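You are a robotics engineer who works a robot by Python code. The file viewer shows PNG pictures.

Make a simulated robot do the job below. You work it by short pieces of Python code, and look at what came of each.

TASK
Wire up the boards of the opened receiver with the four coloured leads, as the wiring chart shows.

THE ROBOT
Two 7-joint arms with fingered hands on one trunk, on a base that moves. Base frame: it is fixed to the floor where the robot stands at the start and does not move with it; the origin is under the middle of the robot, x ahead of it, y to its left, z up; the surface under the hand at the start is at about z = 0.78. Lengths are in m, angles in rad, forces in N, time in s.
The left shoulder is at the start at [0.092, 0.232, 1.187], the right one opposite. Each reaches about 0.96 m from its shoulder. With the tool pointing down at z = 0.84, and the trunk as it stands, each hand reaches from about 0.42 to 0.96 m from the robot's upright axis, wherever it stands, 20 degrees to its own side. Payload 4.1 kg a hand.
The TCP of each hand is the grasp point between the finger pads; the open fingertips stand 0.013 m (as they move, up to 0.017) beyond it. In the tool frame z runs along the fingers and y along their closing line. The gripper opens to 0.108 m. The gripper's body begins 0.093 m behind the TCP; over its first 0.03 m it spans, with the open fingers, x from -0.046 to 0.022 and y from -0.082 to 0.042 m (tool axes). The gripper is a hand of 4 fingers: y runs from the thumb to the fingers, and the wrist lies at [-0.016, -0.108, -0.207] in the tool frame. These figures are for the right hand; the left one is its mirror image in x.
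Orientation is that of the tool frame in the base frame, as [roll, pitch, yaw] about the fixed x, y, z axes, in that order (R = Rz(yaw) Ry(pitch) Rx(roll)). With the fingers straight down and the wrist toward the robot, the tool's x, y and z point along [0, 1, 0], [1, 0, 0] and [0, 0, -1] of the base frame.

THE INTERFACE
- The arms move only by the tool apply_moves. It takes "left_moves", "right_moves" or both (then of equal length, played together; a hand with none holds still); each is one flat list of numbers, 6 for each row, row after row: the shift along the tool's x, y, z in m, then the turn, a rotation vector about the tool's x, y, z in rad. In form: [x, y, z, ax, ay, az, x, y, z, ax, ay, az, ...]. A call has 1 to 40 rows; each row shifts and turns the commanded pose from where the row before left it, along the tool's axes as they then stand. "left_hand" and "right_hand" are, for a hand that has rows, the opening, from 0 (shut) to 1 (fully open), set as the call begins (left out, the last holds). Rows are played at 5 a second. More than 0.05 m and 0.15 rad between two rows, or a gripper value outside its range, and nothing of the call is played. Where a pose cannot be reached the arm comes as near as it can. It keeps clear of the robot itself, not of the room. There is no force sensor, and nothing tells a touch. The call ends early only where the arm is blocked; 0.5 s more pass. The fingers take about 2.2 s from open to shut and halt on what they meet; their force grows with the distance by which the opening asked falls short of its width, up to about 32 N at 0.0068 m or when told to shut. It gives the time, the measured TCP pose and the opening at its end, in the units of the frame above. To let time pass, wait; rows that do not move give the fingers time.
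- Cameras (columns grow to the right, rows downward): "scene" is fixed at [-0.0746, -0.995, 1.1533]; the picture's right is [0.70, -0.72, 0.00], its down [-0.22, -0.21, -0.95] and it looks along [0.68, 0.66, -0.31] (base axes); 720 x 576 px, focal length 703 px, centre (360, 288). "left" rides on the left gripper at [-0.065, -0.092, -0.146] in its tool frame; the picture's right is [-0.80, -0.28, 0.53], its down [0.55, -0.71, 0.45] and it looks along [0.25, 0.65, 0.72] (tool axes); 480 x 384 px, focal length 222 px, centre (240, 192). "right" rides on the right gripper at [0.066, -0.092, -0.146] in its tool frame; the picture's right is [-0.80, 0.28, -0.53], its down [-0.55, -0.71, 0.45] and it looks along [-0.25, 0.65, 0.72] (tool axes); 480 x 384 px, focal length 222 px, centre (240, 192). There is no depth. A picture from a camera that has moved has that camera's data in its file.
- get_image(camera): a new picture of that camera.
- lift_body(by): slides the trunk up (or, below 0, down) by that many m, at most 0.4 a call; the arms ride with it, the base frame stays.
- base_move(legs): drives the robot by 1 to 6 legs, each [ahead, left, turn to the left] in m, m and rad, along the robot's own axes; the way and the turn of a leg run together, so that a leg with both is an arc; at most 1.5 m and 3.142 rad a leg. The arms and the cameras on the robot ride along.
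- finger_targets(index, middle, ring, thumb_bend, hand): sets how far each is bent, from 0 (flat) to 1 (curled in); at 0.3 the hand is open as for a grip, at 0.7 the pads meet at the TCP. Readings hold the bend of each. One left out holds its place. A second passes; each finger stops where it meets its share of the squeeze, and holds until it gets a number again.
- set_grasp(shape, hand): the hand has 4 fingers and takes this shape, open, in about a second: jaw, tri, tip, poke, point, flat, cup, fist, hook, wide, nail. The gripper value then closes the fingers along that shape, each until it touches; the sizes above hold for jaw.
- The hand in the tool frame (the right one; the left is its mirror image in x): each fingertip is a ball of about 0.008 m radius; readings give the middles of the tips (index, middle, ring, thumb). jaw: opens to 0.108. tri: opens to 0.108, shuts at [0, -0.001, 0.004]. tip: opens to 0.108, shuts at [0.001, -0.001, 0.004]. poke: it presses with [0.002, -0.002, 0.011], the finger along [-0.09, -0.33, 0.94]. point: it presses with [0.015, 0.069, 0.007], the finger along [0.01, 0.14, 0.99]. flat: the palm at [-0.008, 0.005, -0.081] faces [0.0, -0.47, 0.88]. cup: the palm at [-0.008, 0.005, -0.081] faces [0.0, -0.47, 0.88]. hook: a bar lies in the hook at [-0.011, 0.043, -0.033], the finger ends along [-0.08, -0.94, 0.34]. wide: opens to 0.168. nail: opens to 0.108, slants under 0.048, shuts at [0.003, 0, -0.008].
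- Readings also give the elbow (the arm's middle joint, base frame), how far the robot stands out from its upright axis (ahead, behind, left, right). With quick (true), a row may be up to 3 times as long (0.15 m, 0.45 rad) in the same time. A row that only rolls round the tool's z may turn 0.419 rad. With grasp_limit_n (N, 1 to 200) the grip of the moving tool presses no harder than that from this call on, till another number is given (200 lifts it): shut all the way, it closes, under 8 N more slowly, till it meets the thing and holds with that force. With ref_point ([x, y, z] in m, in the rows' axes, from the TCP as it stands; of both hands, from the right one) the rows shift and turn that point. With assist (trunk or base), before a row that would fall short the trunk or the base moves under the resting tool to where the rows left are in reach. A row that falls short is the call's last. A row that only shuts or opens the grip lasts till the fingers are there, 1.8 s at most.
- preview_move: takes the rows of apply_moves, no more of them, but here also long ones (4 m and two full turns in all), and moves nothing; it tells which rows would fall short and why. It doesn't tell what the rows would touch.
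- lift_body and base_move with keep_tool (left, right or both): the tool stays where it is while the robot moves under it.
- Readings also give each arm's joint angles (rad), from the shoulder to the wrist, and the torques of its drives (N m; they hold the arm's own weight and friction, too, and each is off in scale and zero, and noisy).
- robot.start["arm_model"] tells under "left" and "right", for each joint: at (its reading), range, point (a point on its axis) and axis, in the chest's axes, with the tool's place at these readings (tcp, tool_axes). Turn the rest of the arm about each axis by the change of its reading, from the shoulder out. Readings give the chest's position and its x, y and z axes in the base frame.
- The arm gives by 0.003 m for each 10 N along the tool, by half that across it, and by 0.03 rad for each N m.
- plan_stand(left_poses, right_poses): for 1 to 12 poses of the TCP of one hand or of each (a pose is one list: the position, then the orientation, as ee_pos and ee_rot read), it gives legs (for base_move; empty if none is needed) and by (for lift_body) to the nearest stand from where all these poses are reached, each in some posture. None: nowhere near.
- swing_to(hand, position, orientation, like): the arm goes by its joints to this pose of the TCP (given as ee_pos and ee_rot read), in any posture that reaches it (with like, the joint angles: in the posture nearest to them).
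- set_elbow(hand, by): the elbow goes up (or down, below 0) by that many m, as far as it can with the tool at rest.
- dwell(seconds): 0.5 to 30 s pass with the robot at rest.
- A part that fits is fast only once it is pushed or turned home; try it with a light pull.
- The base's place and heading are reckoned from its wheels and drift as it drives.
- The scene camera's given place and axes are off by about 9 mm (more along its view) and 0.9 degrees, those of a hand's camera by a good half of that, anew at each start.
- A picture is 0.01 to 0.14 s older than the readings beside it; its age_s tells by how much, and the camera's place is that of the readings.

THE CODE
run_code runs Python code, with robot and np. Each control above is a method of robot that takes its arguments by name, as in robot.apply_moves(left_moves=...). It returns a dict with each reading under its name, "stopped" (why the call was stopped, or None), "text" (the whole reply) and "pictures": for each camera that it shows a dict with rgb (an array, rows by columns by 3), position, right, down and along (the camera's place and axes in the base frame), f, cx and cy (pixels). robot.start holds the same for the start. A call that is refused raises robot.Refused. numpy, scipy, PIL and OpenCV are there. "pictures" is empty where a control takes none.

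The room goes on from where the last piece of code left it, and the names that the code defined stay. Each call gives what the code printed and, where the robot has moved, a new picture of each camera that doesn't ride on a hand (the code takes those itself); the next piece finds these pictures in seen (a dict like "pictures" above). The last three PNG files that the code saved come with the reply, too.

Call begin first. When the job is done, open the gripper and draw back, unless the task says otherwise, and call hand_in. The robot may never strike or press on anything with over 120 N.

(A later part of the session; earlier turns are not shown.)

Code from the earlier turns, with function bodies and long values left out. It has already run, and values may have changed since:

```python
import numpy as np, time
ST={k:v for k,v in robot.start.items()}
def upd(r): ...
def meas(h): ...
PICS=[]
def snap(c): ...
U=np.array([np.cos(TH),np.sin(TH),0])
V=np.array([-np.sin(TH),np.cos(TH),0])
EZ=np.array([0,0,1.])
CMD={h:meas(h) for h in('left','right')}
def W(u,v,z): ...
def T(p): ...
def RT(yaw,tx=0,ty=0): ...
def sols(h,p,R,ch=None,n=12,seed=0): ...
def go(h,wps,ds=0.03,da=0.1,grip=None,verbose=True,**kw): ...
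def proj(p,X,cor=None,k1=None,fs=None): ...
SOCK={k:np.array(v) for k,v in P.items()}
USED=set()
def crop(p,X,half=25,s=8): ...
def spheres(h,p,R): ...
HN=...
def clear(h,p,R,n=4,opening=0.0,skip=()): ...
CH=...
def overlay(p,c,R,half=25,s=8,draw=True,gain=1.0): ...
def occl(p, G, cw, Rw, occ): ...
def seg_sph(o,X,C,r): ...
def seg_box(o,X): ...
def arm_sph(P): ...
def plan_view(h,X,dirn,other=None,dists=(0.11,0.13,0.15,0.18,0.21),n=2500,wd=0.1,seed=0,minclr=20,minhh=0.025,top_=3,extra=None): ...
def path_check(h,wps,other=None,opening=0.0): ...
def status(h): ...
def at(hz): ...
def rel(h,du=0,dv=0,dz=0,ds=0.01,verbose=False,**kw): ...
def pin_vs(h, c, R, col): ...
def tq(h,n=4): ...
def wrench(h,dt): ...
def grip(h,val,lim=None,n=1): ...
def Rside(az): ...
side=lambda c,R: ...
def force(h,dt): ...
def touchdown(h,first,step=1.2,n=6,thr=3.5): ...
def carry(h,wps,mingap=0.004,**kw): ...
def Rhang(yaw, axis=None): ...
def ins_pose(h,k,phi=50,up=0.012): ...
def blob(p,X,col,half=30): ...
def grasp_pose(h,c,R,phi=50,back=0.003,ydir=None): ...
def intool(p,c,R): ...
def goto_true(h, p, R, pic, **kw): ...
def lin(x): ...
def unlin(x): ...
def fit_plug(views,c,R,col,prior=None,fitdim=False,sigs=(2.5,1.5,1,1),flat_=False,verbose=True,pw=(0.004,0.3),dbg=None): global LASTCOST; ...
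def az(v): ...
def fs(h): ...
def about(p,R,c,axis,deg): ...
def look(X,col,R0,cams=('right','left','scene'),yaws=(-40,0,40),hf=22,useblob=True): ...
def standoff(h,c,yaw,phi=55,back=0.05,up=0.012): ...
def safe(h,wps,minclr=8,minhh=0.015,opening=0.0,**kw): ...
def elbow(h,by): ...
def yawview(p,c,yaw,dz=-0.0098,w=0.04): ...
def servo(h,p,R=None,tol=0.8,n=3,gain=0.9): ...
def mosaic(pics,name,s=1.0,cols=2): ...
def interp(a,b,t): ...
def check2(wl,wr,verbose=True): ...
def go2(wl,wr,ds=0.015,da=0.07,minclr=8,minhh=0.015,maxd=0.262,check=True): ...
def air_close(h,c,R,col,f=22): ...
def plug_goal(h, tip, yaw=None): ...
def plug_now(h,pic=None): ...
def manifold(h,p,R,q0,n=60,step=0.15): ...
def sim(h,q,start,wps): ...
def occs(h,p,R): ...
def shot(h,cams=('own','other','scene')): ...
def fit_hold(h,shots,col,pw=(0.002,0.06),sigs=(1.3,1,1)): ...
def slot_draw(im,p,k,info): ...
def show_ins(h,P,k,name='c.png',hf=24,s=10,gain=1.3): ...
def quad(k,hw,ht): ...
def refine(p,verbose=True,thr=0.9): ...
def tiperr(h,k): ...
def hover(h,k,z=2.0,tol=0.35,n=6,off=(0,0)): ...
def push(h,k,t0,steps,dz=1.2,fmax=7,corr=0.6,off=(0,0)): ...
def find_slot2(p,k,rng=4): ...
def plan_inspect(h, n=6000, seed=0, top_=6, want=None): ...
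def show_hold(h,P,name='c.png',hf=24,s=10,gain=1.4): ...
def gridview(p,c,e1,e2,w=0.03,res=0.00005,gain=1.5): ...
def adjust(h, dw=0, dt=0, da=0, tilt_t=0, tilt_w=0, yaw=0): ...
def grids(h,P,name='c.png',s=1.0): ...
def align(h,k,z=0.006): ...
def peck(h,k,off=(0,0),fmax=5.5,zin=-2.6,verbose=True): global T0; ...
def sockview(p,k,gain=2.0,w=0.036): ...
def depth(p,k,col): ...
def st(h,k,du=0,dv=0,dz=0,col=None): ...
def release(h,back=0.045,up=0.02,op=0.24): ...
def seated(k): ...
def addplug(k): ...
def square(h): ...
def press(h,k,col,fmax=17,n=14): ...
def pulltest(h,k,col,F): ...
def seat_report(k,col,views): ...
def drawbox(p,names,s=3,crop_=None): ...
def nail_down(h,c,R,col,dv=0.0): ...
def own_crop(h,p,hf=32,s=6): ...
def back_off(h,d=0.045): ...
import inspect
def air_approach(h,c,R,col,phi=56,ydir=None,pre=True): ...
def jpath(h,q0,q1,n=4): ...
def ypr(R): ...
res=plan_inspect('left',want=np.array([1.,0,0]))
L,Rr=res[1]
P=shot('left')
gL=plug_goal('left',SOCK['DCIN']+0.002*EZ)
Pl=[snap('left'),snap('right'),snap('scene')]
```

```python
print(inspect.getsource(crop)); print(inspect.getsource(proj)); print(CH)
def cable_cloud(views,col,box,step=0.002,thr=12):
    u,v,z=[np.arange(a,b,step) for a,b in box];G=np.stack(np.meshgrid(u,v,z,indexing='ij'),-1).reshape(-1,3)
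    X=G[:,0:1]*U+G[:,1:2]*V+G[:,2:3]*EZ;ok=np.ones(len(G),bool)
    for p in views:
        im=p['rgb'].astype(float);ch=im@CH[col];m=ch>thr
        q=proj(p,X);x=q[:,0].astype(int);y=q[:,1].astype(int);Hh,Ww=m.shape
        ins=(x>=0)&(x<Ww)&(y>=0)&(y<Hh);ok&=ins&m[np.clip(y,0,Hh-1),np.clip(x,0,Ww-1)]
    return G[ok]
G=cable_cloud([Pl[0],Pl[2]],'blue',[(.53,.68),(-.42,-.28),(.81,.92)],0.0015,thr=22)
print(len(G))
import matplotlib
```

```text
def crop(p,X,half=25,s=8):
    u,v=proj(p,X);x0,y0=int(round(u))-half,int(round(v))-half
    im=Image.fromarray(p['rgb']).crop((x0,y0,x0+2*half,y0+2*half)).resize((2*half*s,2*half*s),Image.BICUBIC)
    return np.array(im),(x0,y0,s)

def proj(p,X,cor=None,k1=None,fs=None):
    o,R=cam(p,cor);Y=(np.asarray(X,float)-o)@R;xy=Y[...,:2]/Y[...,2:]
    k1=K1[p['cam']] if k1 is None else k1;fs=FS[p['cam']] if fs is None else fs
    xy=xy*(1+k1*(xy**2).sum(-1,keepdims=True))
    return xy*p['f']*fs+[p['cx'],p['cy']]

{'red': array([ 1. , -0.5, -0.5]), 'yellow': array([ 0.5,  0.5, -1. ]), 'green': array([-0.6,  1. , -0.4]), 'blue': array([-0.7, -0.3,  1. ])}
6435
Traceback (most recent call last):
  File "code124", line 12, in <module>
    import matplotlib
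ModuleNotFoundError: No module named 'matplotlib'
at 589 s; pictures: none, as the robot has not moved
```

```python
G=cable_cloud([Pl[0],Pl[2]],'blue',[(.53,.68),(-.42,-.28),(.81,.92)],0.0015,thr=34)
print(len(G))
for u in np.arange(.535,.68,.01):
    g=G[(G[:,0]>=u)&(G[:,0]<u+.01)]
    if len(g): print('%.3f'%u,len(g),'v',g[:,1].min().round(3),g[:,1].max().round(3),'z',g[:,2].min().round(3),g[:,2].max().round(3))
gS=plug_goal('left',SOCK['DCIN']-0.008*EZ)
C,r=spheres('left',*gS)
Ct=T(C)
for i,n in enumerate(HN):
    d=np.linalg.norm(G-Ct[i],axis=1).min()-r[i]
    print(n,Ct[i].round(3),r[i],'%.1f'%(d*1000))
```

```text
3427
0.535 174 v -0.381 -0.367 z 0.81 0.829
0.545 993 v -0.394 -0.36 z 0.81 0.874
0.555 231 v -0.416 -0.37 z 0.81 0.874
0.565 204 v -0.411 -0.349 z 0.846 0.868
0.575 55 v -0.384 -0.369 z 0.846 0.849
0.585 48 v -0.37 -0.352 z 0.846 0.855
0.595 39 v -0.352 -0.339 z 0.852 0.859
0.605 33 v -0.34 -0.331 z 0.859 0.865
0.615 68 v -0.376 -0.325 z 0.843 0.868
0.625 352 v -0.376 -0.28 z 0.828 0.871
0.635 195 v -0.366 -0.28 z 0.832 0.871
0.645 61 v -0.336 -0.304 z 0.814 0.867
0.655 856 v -0.318 -0.297 z 0.81 0.841
0.665 118 v -0.313 -0.3 z 0.81 0.826
thT [ 0.591 -0.285  0.821] 0.0098 27.3
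thIP [ 0.575 -0.272  0.831] 0.0135 41.3
thP [ 0.556 -0.263  0.844] 0.013 64.0
thMCP [ 0.538 -0.255  0.857] 0.016 83.2
thB [ 0.504 -0.255  0.875] 0.021 97.6
ixT [ 0.593 -0.319  0.821] 0.008 34.6
ixDIP [ 0.579 -0.329  0.827] 0.0105 24.7
ixPIP [ 0.558 -0.343  0.834] 0.0125 9.0
ixP [ 0.532 -0.346  0.843] 0.012 17.3
ixMCP [ 0.506 -0.348  0.857] 0.014 39.2
mPIP [ 0.564 -0.337  0.852] 0.012 3.8
mDIP [ 0.562 -0.306  0.851] 0.01 35.2
rPIP [ 0.569 -0.328  0.872] 0.012 15.2
rDIP [ 0.564 -0.302  0.873] 0.011 40.1
rP [ 0.546 -0.337  0.889] 0.013 29.0
rMCP [ 0.524 -0.342  0.901] 0.014 45.8
palm [ 0.499 -0.318  0.887] 0.033 49.7
palm2 [ 0.486 -0.273  0.893] 0.038 83.0
flange [ 0.452 -0.227  0.915] 0.042 138.8
wrist [ 0.415 -0.194  0.934] 0.06 174.0
cam [ 0.421 -0.205  0.833] 0.02 180.8
at 589 s; pictures: none, as the robot has not moved
```

```python
g1=plug_goal('left',SOCK['DCIN']+0.09*EZ+0.02*V);g2=plug_goal('left',SOCK['DCIN']+0.025*EZ+0.004*V)
wl=[g1,g2];wr=[(W(.70,-.36,1.0),RT(105,0,-25)),(W(.69,-.36,.97),RT(105,0,-25))]
check2(wl,wr)
go2(wl,wr,minclr=6)
align('left','DCIN',0.006)
P=shot('left');show_ins('left',P,'DCIN')
```

```text
clear {'left': (26.2, 'panel', 'cam'), 'right': (124.5, 'pSPK', 'ixT')} hands (0.053, 'rPIP', 'ixMCP') arms 0.053 max dist 0.163 margins {'left': 0.56, 'right': 0.96} [ 0.6  0.4 -1.4  1.6 -0.7 -0.7  0.3] [ 1.   0.9 -1.2  1.4 -1.1  0.8  1.4]
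clear {'left': (26.2, 'panel', 'cam'), 'right': (124.5, 'pSPK', 'ixT')} hands (0.053, 'rPIP', 'ixMCP') arms 0.053 max dist 0.163 margins {'left': 0.56, 'right': 0.96} [ 0.6  0.4 -1.4  1.6 -0.7 -0.7  0.3] [ 1.   0.9 -1.2  1.4 -1.1  0.8  1.4]
left uvz [ 0.589  -0.2985  0.8566] err [-1.2  0.8 -0. ] deg [ 0.17 -0.69 -0.03] gap 0.0076 q [ 0.58  0.4  -1.44  1.61 -0.7  -0.67  0.32]
right uvz [ 0.6879 -0.3601  0.9673] err [-2.1 -0.1 -2.7] deg [ 0.27  0.33 -0.27] gap 0.008 q [ 0.96  0.96 -1.21  1.42 -1.12  0.74  1.45]
axis [-0.003 -0.001 -1.   ] yaw 90.7
tip - slot (u,v,z mm) [0.51 0.6  6.27] axis [-0.003 -0.001 -1.   ] yaw 90.7
at 594 s; pictures: scene, c.png
```

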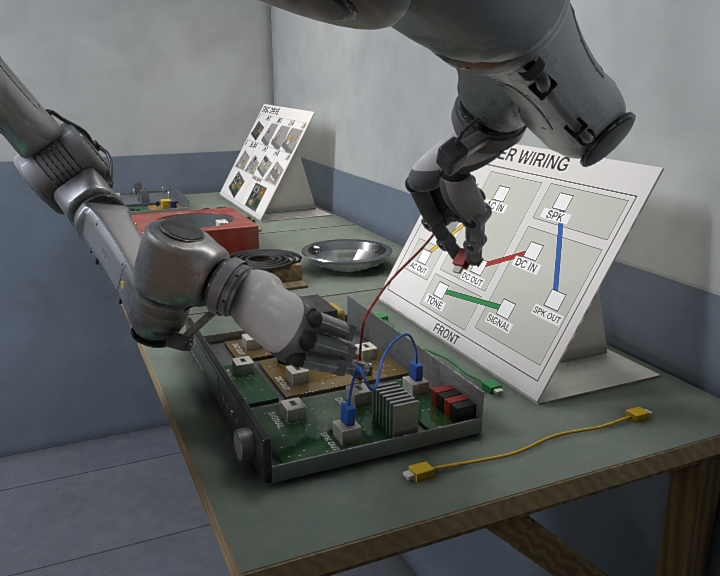

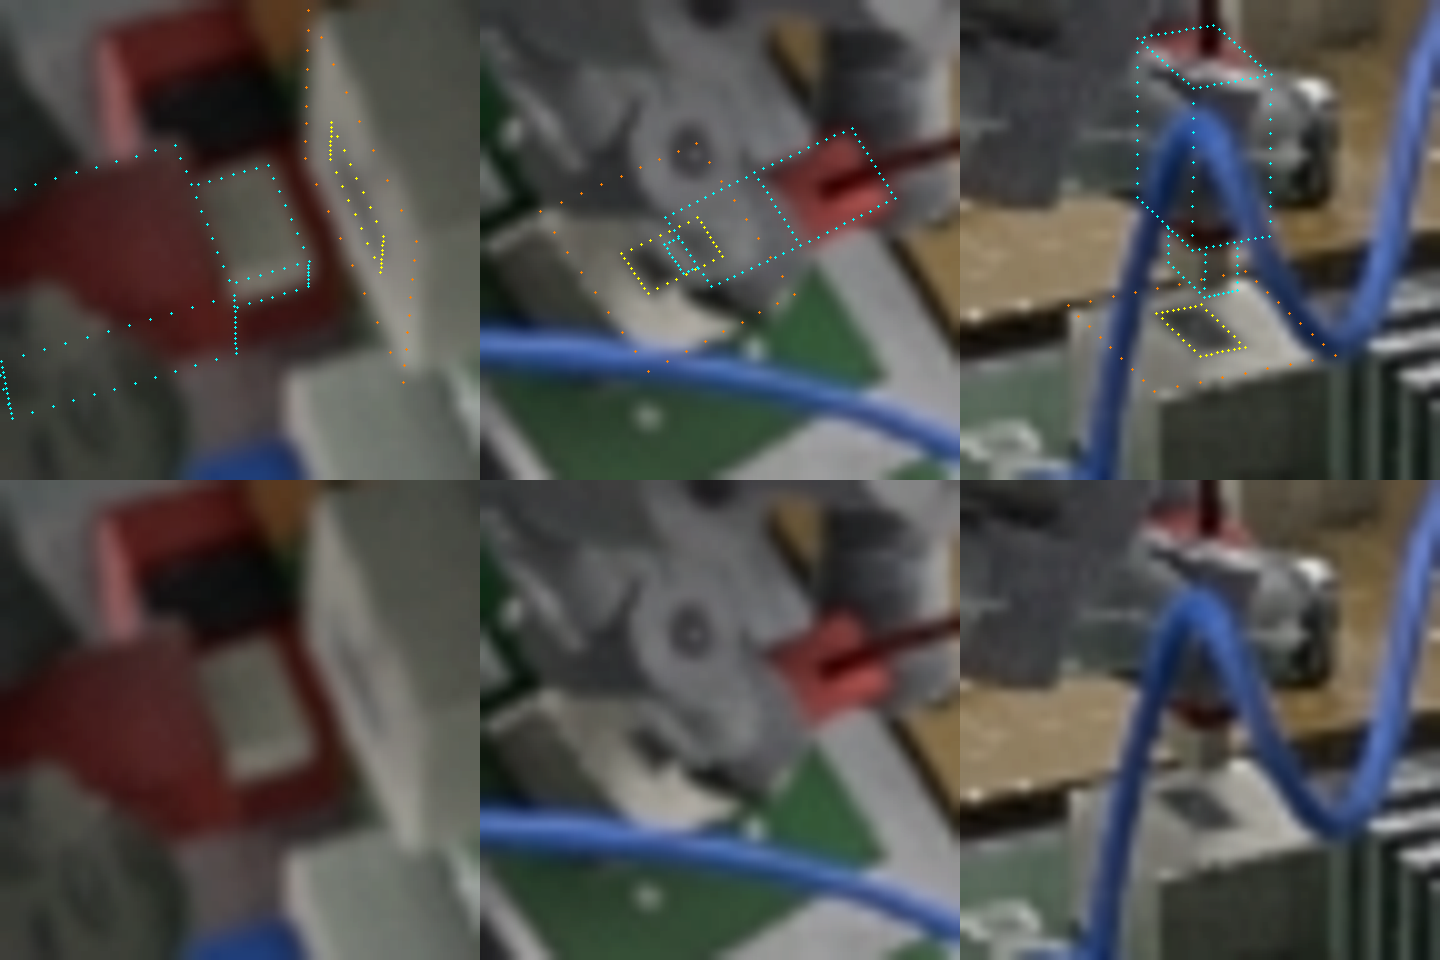

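```python
ok=peck('left','DCIN',(0,0),fmax=6,zin=-3)
P=shot('left');show_ins('left',P,'DCIN')
```

```text
(0, 0) n 1 -0.38 -0.87 1.52|0.0 ; -1.55 -1.24 0.58|-0.6 ; 1.12 -0.27 0.10|0.3 ; 0.38 0.35 -0.24|0.4 ; -0.70 0.39 -0.01|0.7 ; -0.32 -0.07 -0.38|2.1 ; -0.31 -0.13 -0.51|2.6 ; 1.18 -0.67 -1.61|2.7 ; -1.18 -0.01 -1.44|4.9 ; -1.14 -0.03 -1.38|4.1 ; -1.24 0.03 -1.75|6.8 rim
tip - slot (u,v,z mm) [-1.24  0.03 -1.75] axis [ 0.001 -0.001 -1.   ] yaw 90.5
at 607 s; pictures: scene, c.png
```

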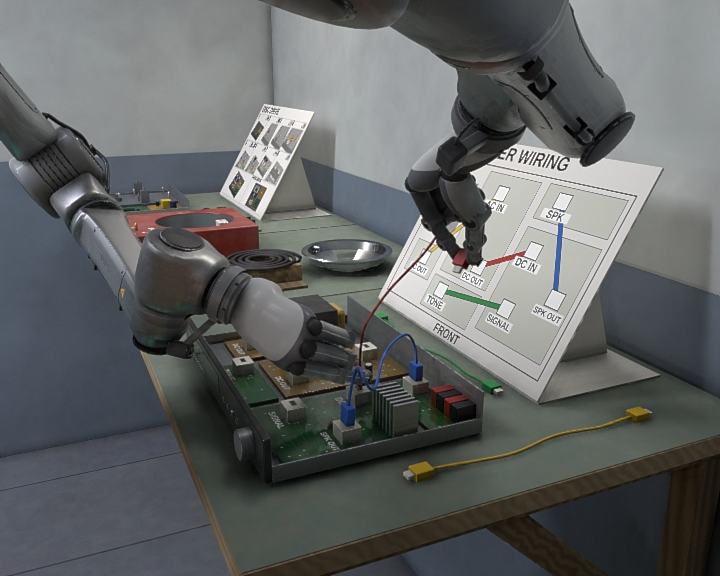

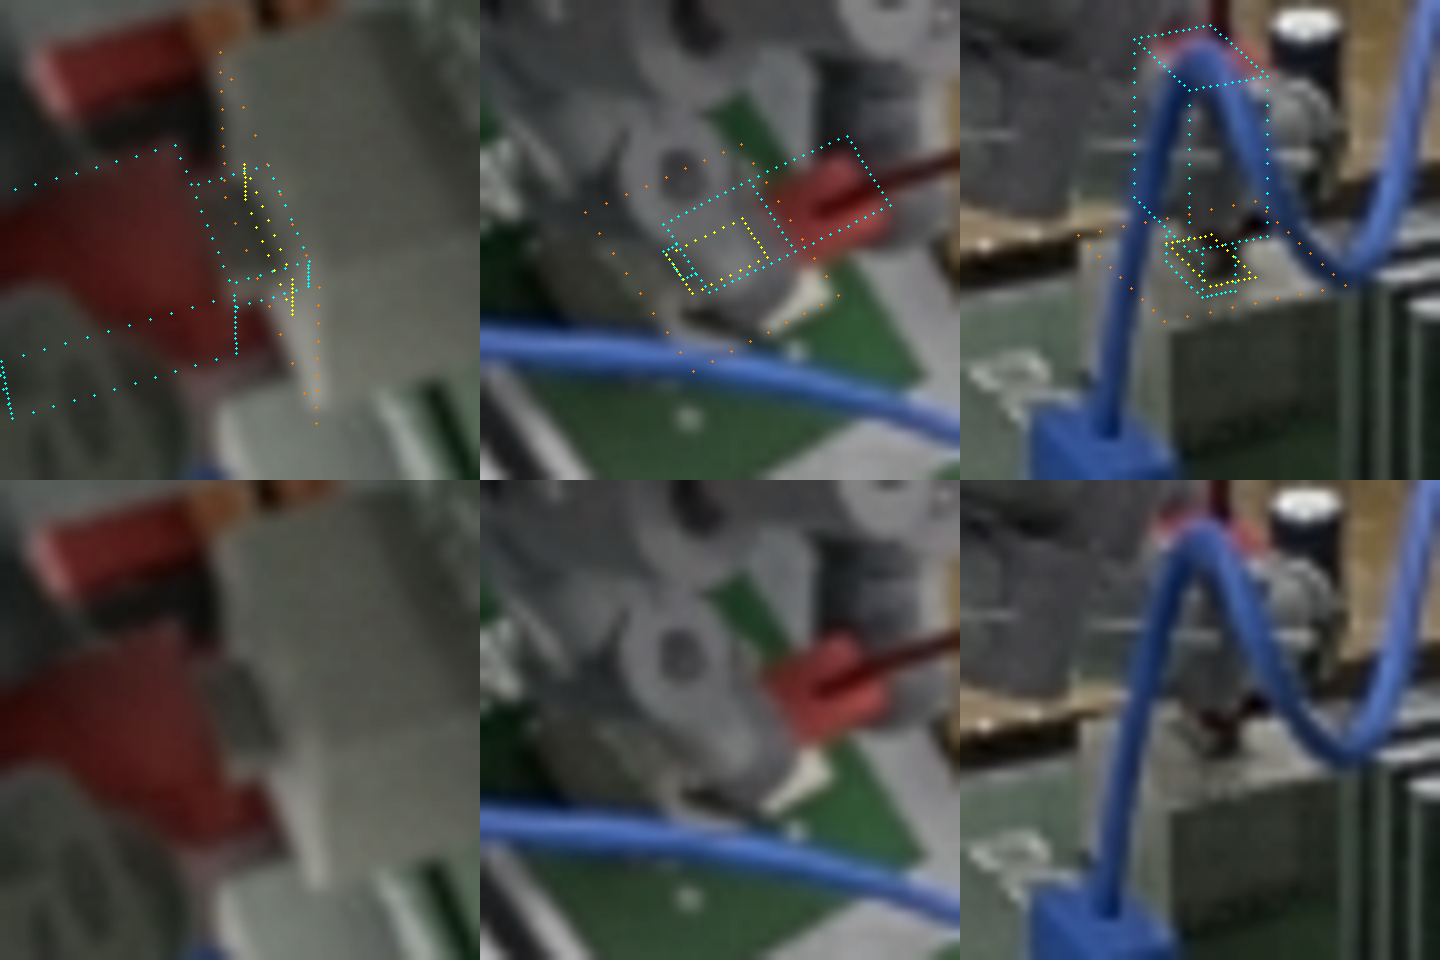

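```python
ims=[]
for i in range(4):
    e,F,g=st('left','DCIN',0,0,-1.0)
    print('     meas',(T(meas('left')[0])*1000).round(1),'F',F.round(1))
    ims.append(own_crop('left',PICS[-1],30,7))
    if F[2]>15: break
mosaic(ims,'c.png',1,4)
```

```text
  cmd [ 0.  0. -1.] tip [ 0.55 -0.22 -2.7 ] n 1 F [-0.2  0.1  6.7] body above top None
     meas [ 592.  -304.5  828.8] F [-0.2  0.1  6.7]
  cmd [ 0.  0. -1.] tip [-0.15 -0.02 -3.15] n 1 F [ 0.5 -0.4  8.4] body above top None
     meas [ 591.8 -304.5  828.3] F [ 0.5 -0.4  8.4]
  cmd [ 0.  0. -1.] tip [-0.23 -0.06 -3.95] n 1 F [ 0.9 -0.7  8.8] body above top None
     meas [ 591.5 -303.5  828. ] F [ 0.9 -0.7  8.8]
  cmd [ 0.  0. -1.] tip [ 0.42  0.26 -5.86] n 1 F [ 0.7 -0.4  8.6] body above top None
     meas [ 591.5 -303.2  826.8] F [ 0.7 -0.4  8.6]
at 610 s; pictures: scene, c.png
```

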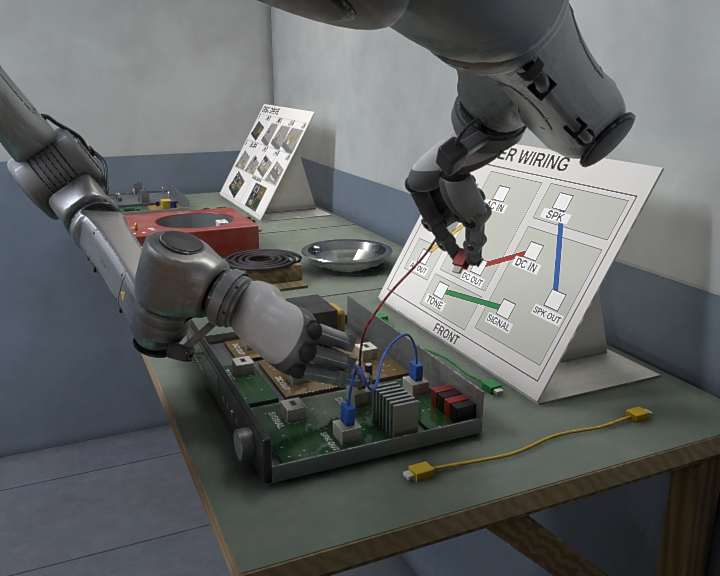

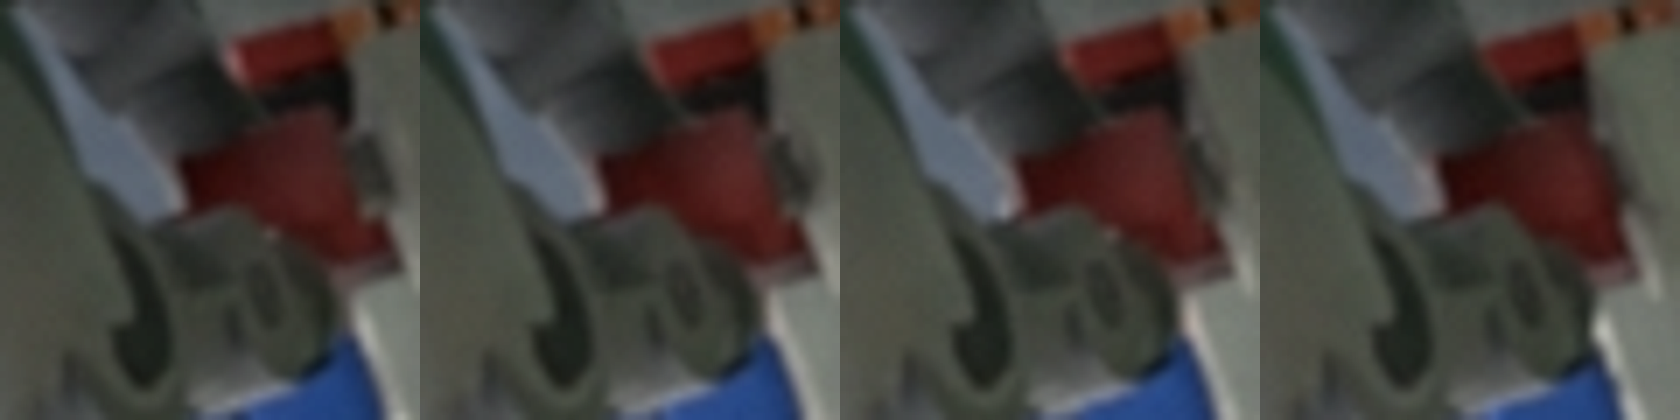

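```python
ims=[]
for i in range(10):
    e,F,g=st('left','DCIN',0,0,-1.0)
    print('     meas',(T(meas('left')[0])*1000).round(1))
    ims.append(own_crop('left',PICS[-1],30,7))
    if F[2]>17: break
mosaic(ims[-8:],'c.png',1,4)
```

```text
cmd [ 0.  0. -1.] tip [ 0.59  0.06 -6.83] n 1 F [0.  0.5 8.4] body above top None
     meas [ 591.9 -305.   824.9]
  cmd [ 0.  0. -1.] tip [-0.07 -1.17 -7.46] n 0 F [ 1.3 -0.1 11.1] body above top None
     meas [ 591.4 -302.9  823.8]
  cmd [ 0.  0. -1.] tip [ 0.04 -1.12 -7.58] n 0 F [ 1.1 -0.1 11.2] body above top None
     meas [ 591.6 -303.   823.7]
  cmd [ 0.  0. -1.] tip [ 0.28 -0.26 -7.81] n 0 F [-1.9  0.6 13.5] body above top None
     meas [ 591.9 -302.8  823.5]
  cmd [ 0.  0. -1.] tip [ 0.27 -0.32 -7.98] n 0 F [-2.5  2.6 14.4] body above top None
     meas [ 592.  -302.9  823.4]
  cmd [ 0.  0. -1.] tip [-0.45  1.14 -8.41] n 0 F [-1.2  1.8 16.1] body above top None
     meas [ 592.3 -303.1  823.1]
  cmd [ 0.  0. -1.] tip [-0.49  1.35 -8.59] n 0 F [-0.2 -0.1 18.3] body above top None
     meas [ 592.3 -302.9  822.9]
at 615 s; pictures: scene, c.png
```

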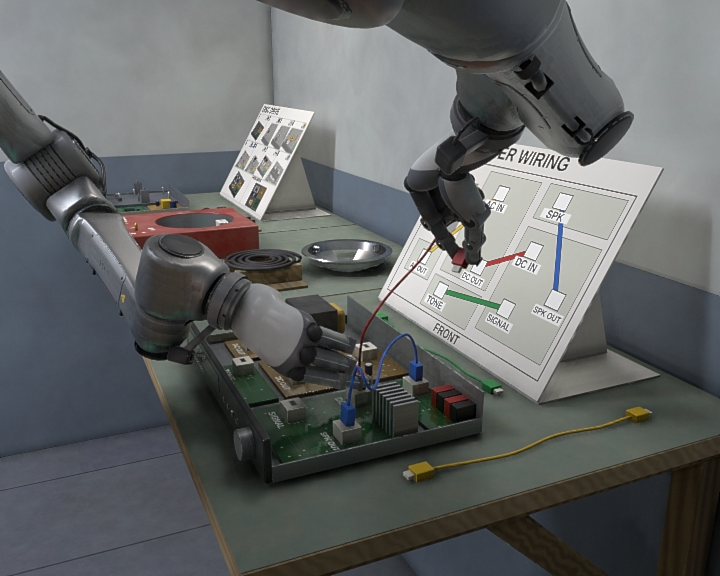

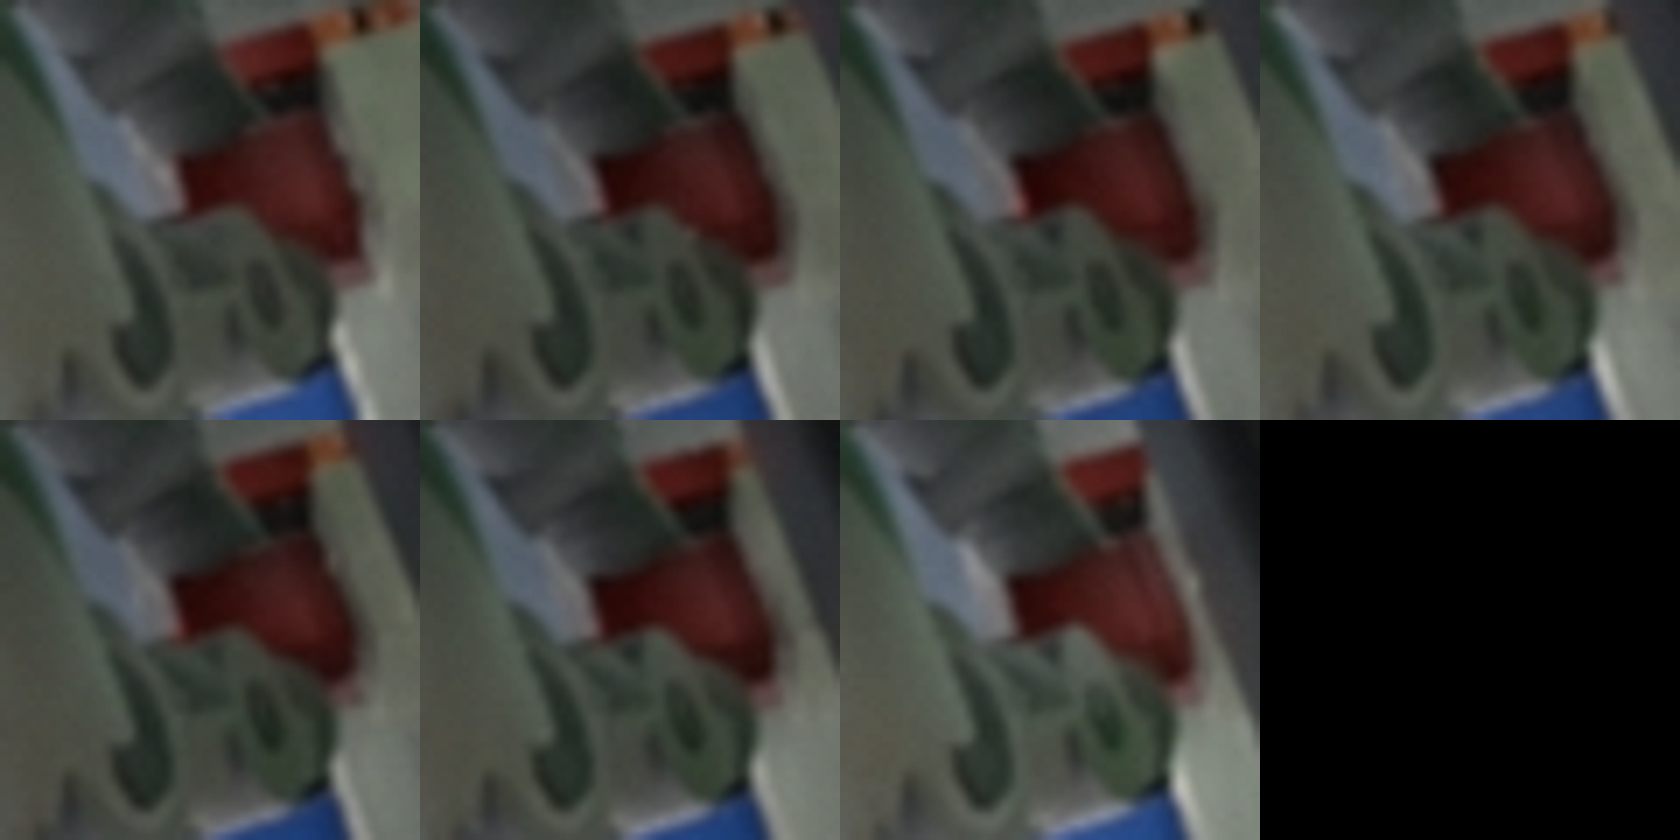

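```python
e,F,g=pulltest('left','DCIN',None,F)
a=own_crop('left',PICS[-1],30,7)
for i in range(12):
    e,F,g=st('left','DCIN',0,0,-1.5)
    if F[2]>12: break
b_=own_crop('left',PICS[-1],30,7)
for i in range(12):
    e,F,g=st('left','DCIN',0,0,1.8 if F[2]>6 else 0.8)
    if F[2]<2.5: break
mosaic([a,b_,own_crop('left',PICS[-1],30,7)],'c.png',1,3)
```

```text
cmd [0.  0.  1.8] tip [-0.61  1.37 -8.43] n 0 F [-1.5  1.5 15.7] body above top None
  cmd [0.  0.  1.8] tip [ 0.05  0.1  -7.52] n 0 F [-2.5  2.7 13.3] body above top None
  cmd [0.  0.  1.8] tip [-0.04  0.2  -7.38] n 0 F [-1.3  1.4 10.2] body above top None
  cmd [0.  0.  1.8] tip [-0.25  0.48 -7.66] n 1 F [-1.3  2.1  6.4] body above top None
  cmd [0.  0.  0.7] tip [-0.37  0.64 -7.38] n 1 F [-0.6 -0.9  1.9] body above top None
  cmd [0.  0.  0.7] tip [-0.67  0.76 -6.94] n 1 F [-0.8  0.2 -2.3] body above top None
  cmd [0.  0.  0.7] tip [-0.54  0.54 -6.89] n 1 F [-0.5 -0.  -4.2] body above top None
  cmd [ 0.  0. -1.] tip [-0.41  0.83 -6.96] n 1 F [-0.4 -1.7 -2.5] body above top None
  cmd [ 0.   0.  -1.5] tip [ 0.12  0.86 -7.41] n 1 F [-0.6 -1.1  3.6] body above top None
  cmd [ 0.   0.  -1.5] tip [ 0.05  0.6  -8.05] n 0 F [-1.2 -0.9  6.9] body above top None
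  cmd [ 0.   0.  -1.5] tip [ 0.62  0.66 -7.07] n 0 F [ 0.2 -1.   8.4] body above top None
  cmd [ 0.   0.  -1.5] tip [ 0.4   0.08 -8.21] n 0 F [ 0.7 -0.5 11.5] body above top None
  cmd [ 0.   0.  -1.5] tip [ 0.39 -0.12 -8.4 ] n 0 F [ 0.6  1.1 14.1] body above top None
  cmd [0.  0.  1.8] tip [ 0.35  0.02 -8.17] n 0 F [-0.1 -0.2  9.9] body above top None
  cmd [0.  0.  1.8] tip [-1.04  0.7  -8.91] n 0 F [-1.7 -0.2  6.5] body above top None
  cmd [0.  0.  1.8] tip [-0.89  0.76 -7.47] n 1 F [-2.6  1.2  3.6] body above top None
  cmd [0.  0.  0.8] tip [ 0.64  0.8  -7.63] n 1 F [ 0.5 -2.   1.6] body above top None
at 628 s; pictures: scene, c.png
```

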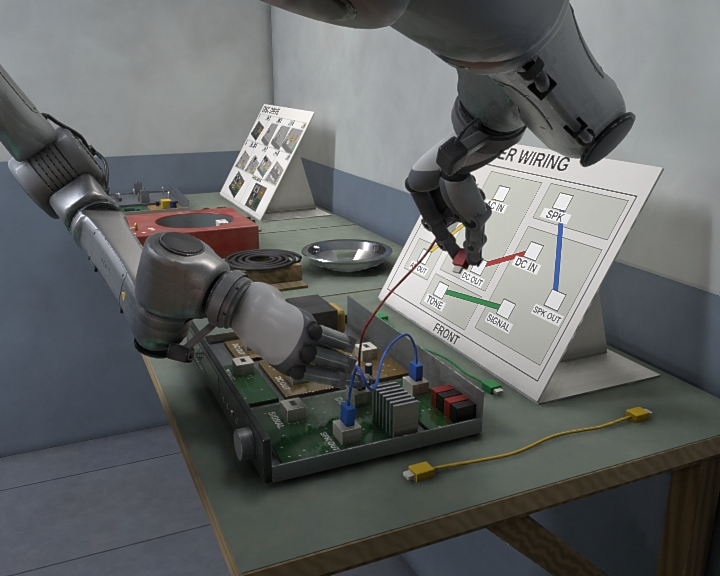

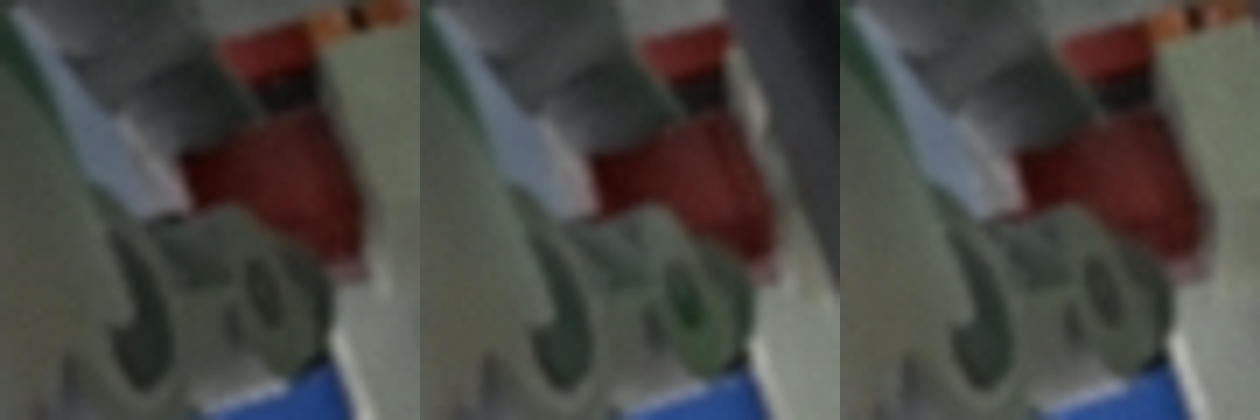

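```python
USED.add('DCIN')
grip('left',0.18,None,5)
p,R=CMD['left']
go('left',[(p-0.008*R[:,2]+0.002*EZ+0.001*V,R),(p-0.02*R[:,2]+0.006*EZ+0.002*V,R),(p-0.045*R[:,2]+0.025*EZ+0.01*V,R)],ds=0.006)
addplug('DCIN')
P=[snap('left'),snap('right'),snap('scene')]
print(refine(P[0],False),refine(P[1],False))
c,R=seat_report('DCIN','red',P)
mosaic([overlay(p,c,R,24,9,d,1.3) for d in (True,False) for p in P],'c.png',1,3)
```

```text
left gap 0.0199 tips [-0.0016, 0.0169, 0.0037] [0.0012, -0.0189, 0.0029]
left uvz [ 0.5511 -0.2928  0.8707] err [ 1.2 -1.1  1.2] deg [-0.08  0.21 -0.09] gap 0.0198 q [ 0.54  0.44 -1.47  1.74 -0.68 -0.76  0.25]
3 2
DCIN centre-slot [0.2 0.2 9.7] axis [-0.019  0.022 -1.   ] yaw 93.8 cost 0.58
at 633 s; pictures: scene, c.png
```

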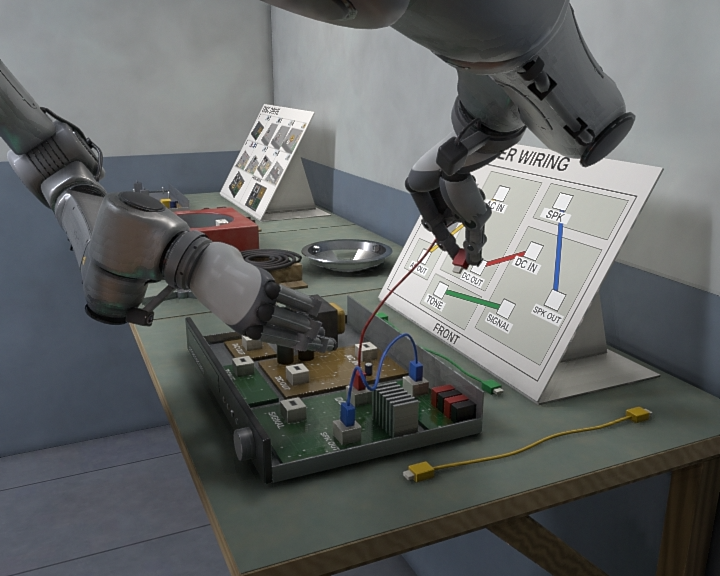

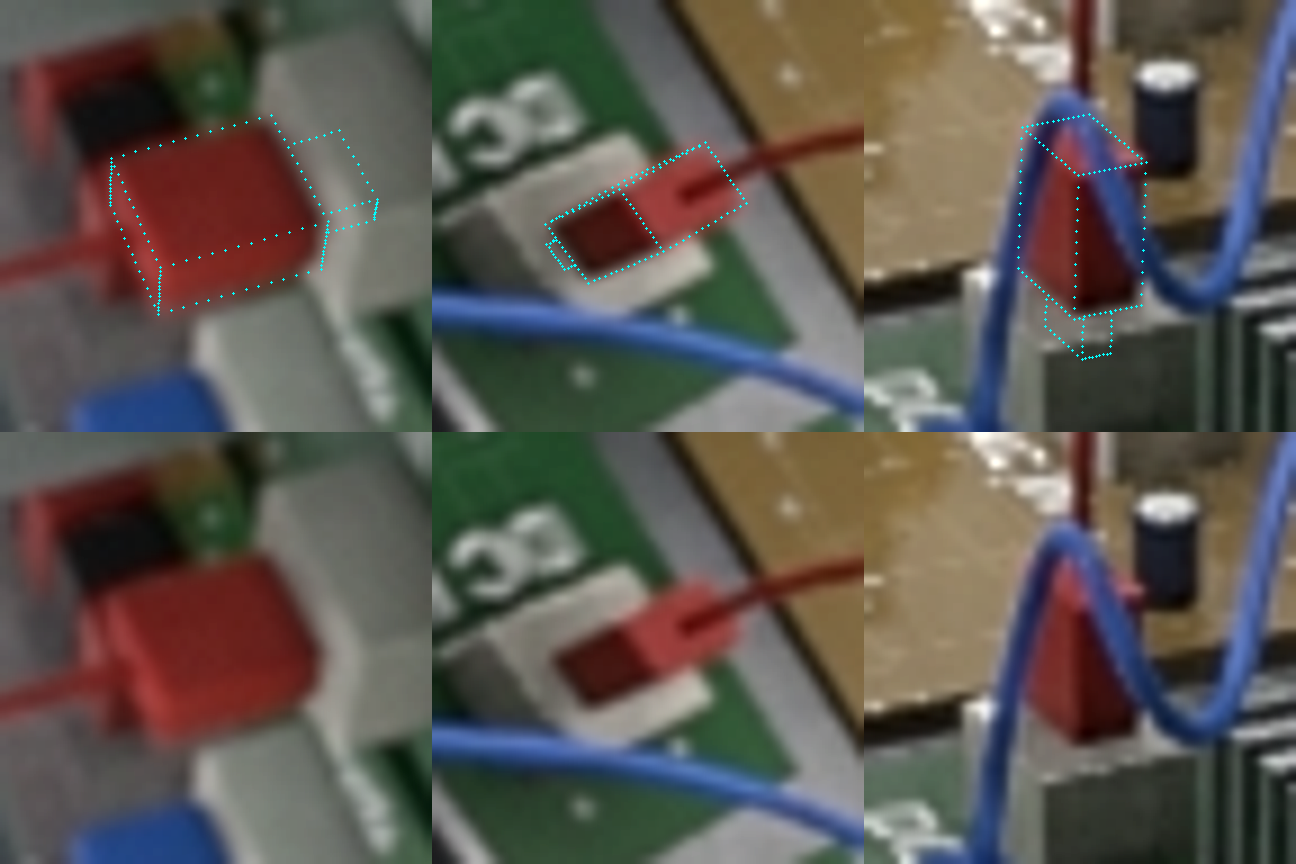

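```python
p,R=CMD['left']
safe('left',[(W(.53,-.27,.92),R),(W(.53,-.12,.96),RT(-90,0,50))],ds=0.015)
upd(robot.set_grasp(shape='fist',hand='left'))
square('right')
gR=plug_goal('right',SOCK['DCOUT']+0.004*EZ)
print(sim('right',ST['right_joint angles'],CMD['right'],[plug_goal('right',SOCK['DCOUT']+0.09*EZ+0.03*U-0.03*V),gR]))
vs=plan_view('left',SOCK['DCOUT']+0.005*EZ,V*1.0+0.15*EZ,other=gR,dists=(0.13,0.15,0.18,0.21),top_=5,minclr=22)
```

```text
left clear (41.0, 'pDCIN', 'ixT') hands (0.121, 'rPIP', 'ixMCP') joint margin 0.24 [ 0.6  1.  -1.4  2.3 -0.3 -0.7  0.2]
left uvz [ 0.5334 -0.1211  0.9603] err [ 3.4 -1.1  0.3] deg [-0.1   0.15  0.29] gap 0.0198 q [ 0.64  0.99 -1.46  2.27 -0.3  -0.73  0.21]
(0.0, array([ 0.09,  0.46, -0.7 ,  1.84, -2.86,  0.4 ,  2.02]), array([ 0.17, -0.6 ,  0.98]))
d 0.18 ang 9 tcp [ 0.653 -0.205  0.897] cam [ 0.554 -0.053  0.865] z [ 0.64 -0.63 -0.43] y [-0.41 -0.76  0.5 ] px [382. 102.] q [ 0.5  0.6 -1.   1.3 -0.3  0.6  0.1]
d 0.21 ang 11 tcp [ 0.644 -0.194  0.901] cam [ 0.576 -0.025  0.871] z [ 0.51 -0.74 -0.45] y [-0.54 -0.68  0.5 ] px [368. 128.] q [ 0.6  0.6 -1.2  1.2 -0.2  0.8  0.1]
d 0.21 ang 16 tcp [ 0.632 -0.174  0.893] cam [ 0.515 -0.032  0.89 ] z [ 0.55 -0.59 -0.6 ] y [-0.18 -0.78  0.6 ] px [381. 164.] q [ 0.5  0.7 -1.1  1.5 -0.2  0.5  0.3]
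d 0.21 ang 34 tcp [ 0.619 -0.241  0.866] cam [ 0.645 -0.062  0.901] z [-0.06 -0.66 -0.75] y [-0.7  -0.51  0.5 ] px [330. 186.] q [ 1.1  0.3 -1.8  0.6 -0.1  1.4  0.4]
d 0.21 ang 34 tcp [ 0.664 -0.246  0.899] cam [ 0.648 -0.062  0.899] z [ 0.21 -0.77 -0.6 ] y [-0.67 -0.56  0.49] px [390. 118.] q [ 1.   0.4 -1.6  0.8 -0.   1.2  0.2]
at 638 s; pictures: scene
```

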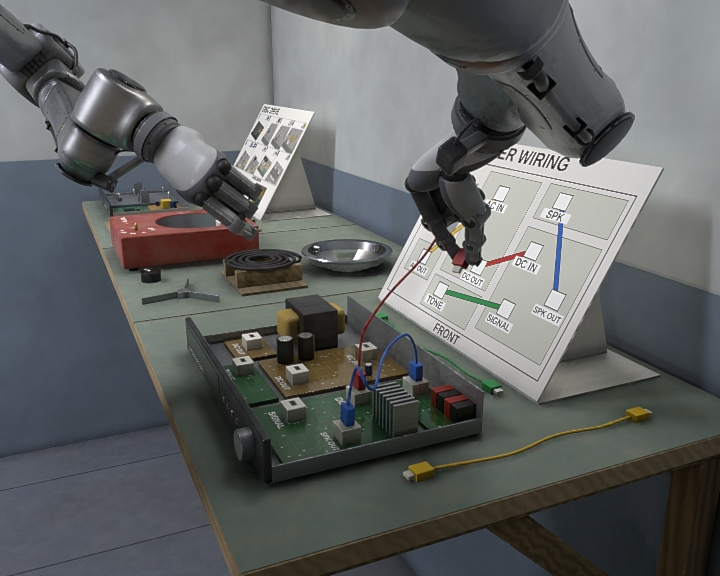

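```python
def find_path(h,goals,mk,n=60,seed=0,top_=5,cond=None):
    rng=np.random.default_rng(seed);res=[]
    for i in range(n):
        w=mk(rng);m,q,e=sim(h,ST[h+'_joint angles'],CMD[h],w+goals)
        if cond is None or cond(q): res.append((m,q,e,w))
    res.sort(key=lambda x:-x[0])
    for m,q,e,w in res[:top_]: print(m,q,e,[(T(x[0]).round(3),ypr(x[1])) for x in w])
    return res
print([(round(m,2),q.round(1),T(P[3]).round(2)) for m,q,P in sols('right',*gR,n=20)])
gA=plug_goal('right',SOCK['DCOUT']+0.08*EZ+0.02*U-0.02*V)
res=find_path('right',[gA,gR],lambda r:[(W(r.uniform(.58,.69),r.uniform(-.33,-.24),r.uniform(.93,1.0)),RT(r.uniform(70,125),r.uniform(-25,15),r.uniform(-50,-20)))],n=80)
```

```text
[(np.float64(0.77), array([ 0.3,  0.6, -1.2,  1.7, -0.8, -0.5,  0.2]), array([ 0.23, -0.63,  1.  ])), (np.float64(0.54), array([-0.1,  0.2, -0.4,  1.7, -2.3,  0.5,  1.1]), array([ 0.08, -0.5 ,  0.94])), (np.float64(0.29), array([ 1. ,  0.6, -1.9,  2. ,  2.6,  1.1, -2.5]), array([ 0.45, -0.58,  1.17]))]
0.57 [ 0.81  0.65 -1.89  1.74 -0.91 -0.88  0.84] [ 0.39 -0.62  1.11] [(array([ 0.617, -0.316,  0.962]), array([113.8, -15.8, -48.4]))]
0.57 [ 0.88  0.64 -1.97  1.74 -0.9  -0.93  0.9 ] [ 0.4  -0.61  1.12] [(array([ 0.677, -0.284,  0.954]), array([124.7, -12.4, -44.5]))]
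0.57 [ 0.87  0.64 -1.96  1.74 -0.9  -0.92  0.9 ] [ 0.4  -0.61  1.12] [(array([ 0.599, -0.295,  0.934]), array([109.9, -21.5, -38.1]))]
0.56 [ 0.91  0.63 -2.01  1.74 -0.89 -0.95  0.93] [ 0.41 -0.61  1.13] [(array([ 0.67 , -0.277,  0.963]), array([ 84.1, -22.1, -49.5]))]
0.56 [ 0.9   0.63 -2.    1.74 -0.89 -0.95  0.92] [ 0.41 -0.61  1.13] [(array([ 0.602, -0.273,  0.985]), array([103.4, -17.3, -46.5]))]
at 638 s; pictures: none, as the robot has not moved
```

```python
safe('left',[(W(.56,-.05,.96),RT(-100,0,45))],ds=0.02)
gB=plug_goal('right',SOCK['DCOUT']+0.03*EZ)
safe('right',res[0][3]+[gA,gB],ds=0.012,da=0.06)
print(ST['right_finger_gap'],T(np.array(ST['right_elbow'])))
gR2=plug_goal('right',SOCK['DCOUT']+0.012*EZ)
for v in vs[:3]: path_check('left',[(v[0]+0.03*EZ+0.03*V,v[1]),(v[0],v[1])])
```

```text
left clear (108.3, 'trafo', 'ixT') hands (0.195, 'rP', 'ixMCP') joint margin 0.25 [ 0.8  1.2 -1.5  2.2 -0.1 -0.2  0.1]
left uvz [ 0.5646 -0.0501  0.9594] err [ 4.6 -0.1 -0.6] deg [-0.42  0.33  0.02] gap 0.0 q [ 0.77  1.23 -1.5   2.15 -0.1  -0.24  0.14]
right clear (33.2, 'caps', 'ixDIP') hands (0.093, 'ixP', 'rMCP') joint margin 0.57 [ 0.9  0.7 -1.9  1.8 -0.9 -0.9  0.8]
right uvz [ 0.5434 -0.2238  0.8582] err [-0.9  0.9 -1.5] deg [ 0.24  0.06 -0.42] gap 0.0069 q [ 0.85  0.68 -1.9   1.82 -0.86 -0.92  0.8 ]
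0.0069 [ 0.3919 -0.6282  1.1272]
left clear (26.8, 'trafo', 'cam') hands (0.04, 'ixMCP', 'rPIP') joint margin 0.41 [ 0.6  0.6 -1.2  1.4  0.   0.6 -0.1]
left clear (38.2, 'trafo', 'cam') hands (0.049, 'ixP', 'rPIP') joint margin 0.41 [ 0.7  0.7 -1.4  1.3  0.1  0.8 -0.1]
left clear (27.9, 'trafo', 'thIP') hands (0.053, 'ixP', 'rPIP') joint margin 0.40 [ 0.6  0.7 -1.2  1.5  0.1  0.4  0.1]
at 646 s; pictures: scene
```

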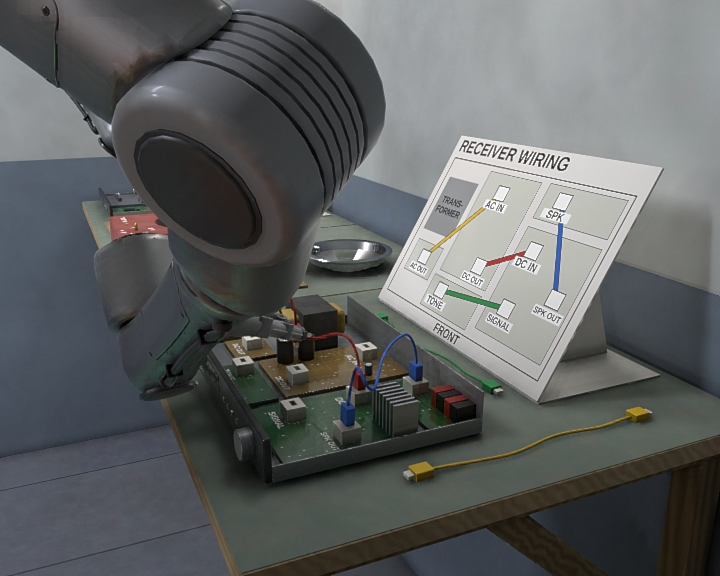

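```python
v=vs[0]
safe('left',[(v[0]+0.04*EZ+0.04*V,v[1]),(v[0]+0.008*EZ+0.01*V,v[1])],ds=0.015)
safe('right',[plug_goal('right',SOCK['DCOUT']+0.014*EZ)],ds=0.008)
P=shot('right')
print([p.get('n') for p in P])
fit_hold('right',[P[:2]],'red',pw=(0.002,0.03))
grids('right',P[:2],'d.png')
mosaic([p['rgb'] for p in P[:2]],'c.png',1.6,2)
```

```text
left clear (35.8, 'trafo', 'cam') hands (0.048, 'ixMCP', 'rPIP') joint margin 0.41 [ 0.6  0.6 -1.2  1.4  0.   0.6 -0.1]
left uvz [ 0.6559 -0.1985  0.9068] err [ 3.1 -3.8  1.5] deg [-0.3   0.24 -0.1 ] gap 0.0 q [ 0.59  0.65 -1.19  1.4   0.02  0.57 -0.09]
right clear (20.8, 'caps', 'ixDIP') hands (0.05, 'ixMCP', 'rPIP') joint margin 0.66 [ 0.8  0.7 -1.9  1.8 -0.9 -0.9  0.8]
right uvz [ 0.5421 -0.2244  0.843 ] err [-2.2  0.3 -0.7] deg [ 0.21  0.12 -0.24] gap 0.0068 q [ 0.82  0.66 -1.9   1.77 -0.89 -0.9   0.83]
[0, 0, None]
px [731, 478] cost/px 0.559
right in tool [ 3.8 -0.2  5.4] tip shift [ 0.2 -0.9  1.2] turn [-0.8 -2.7  1.9] phi 61.5
at 651 s; pictures: scene, d.png, c.png
```

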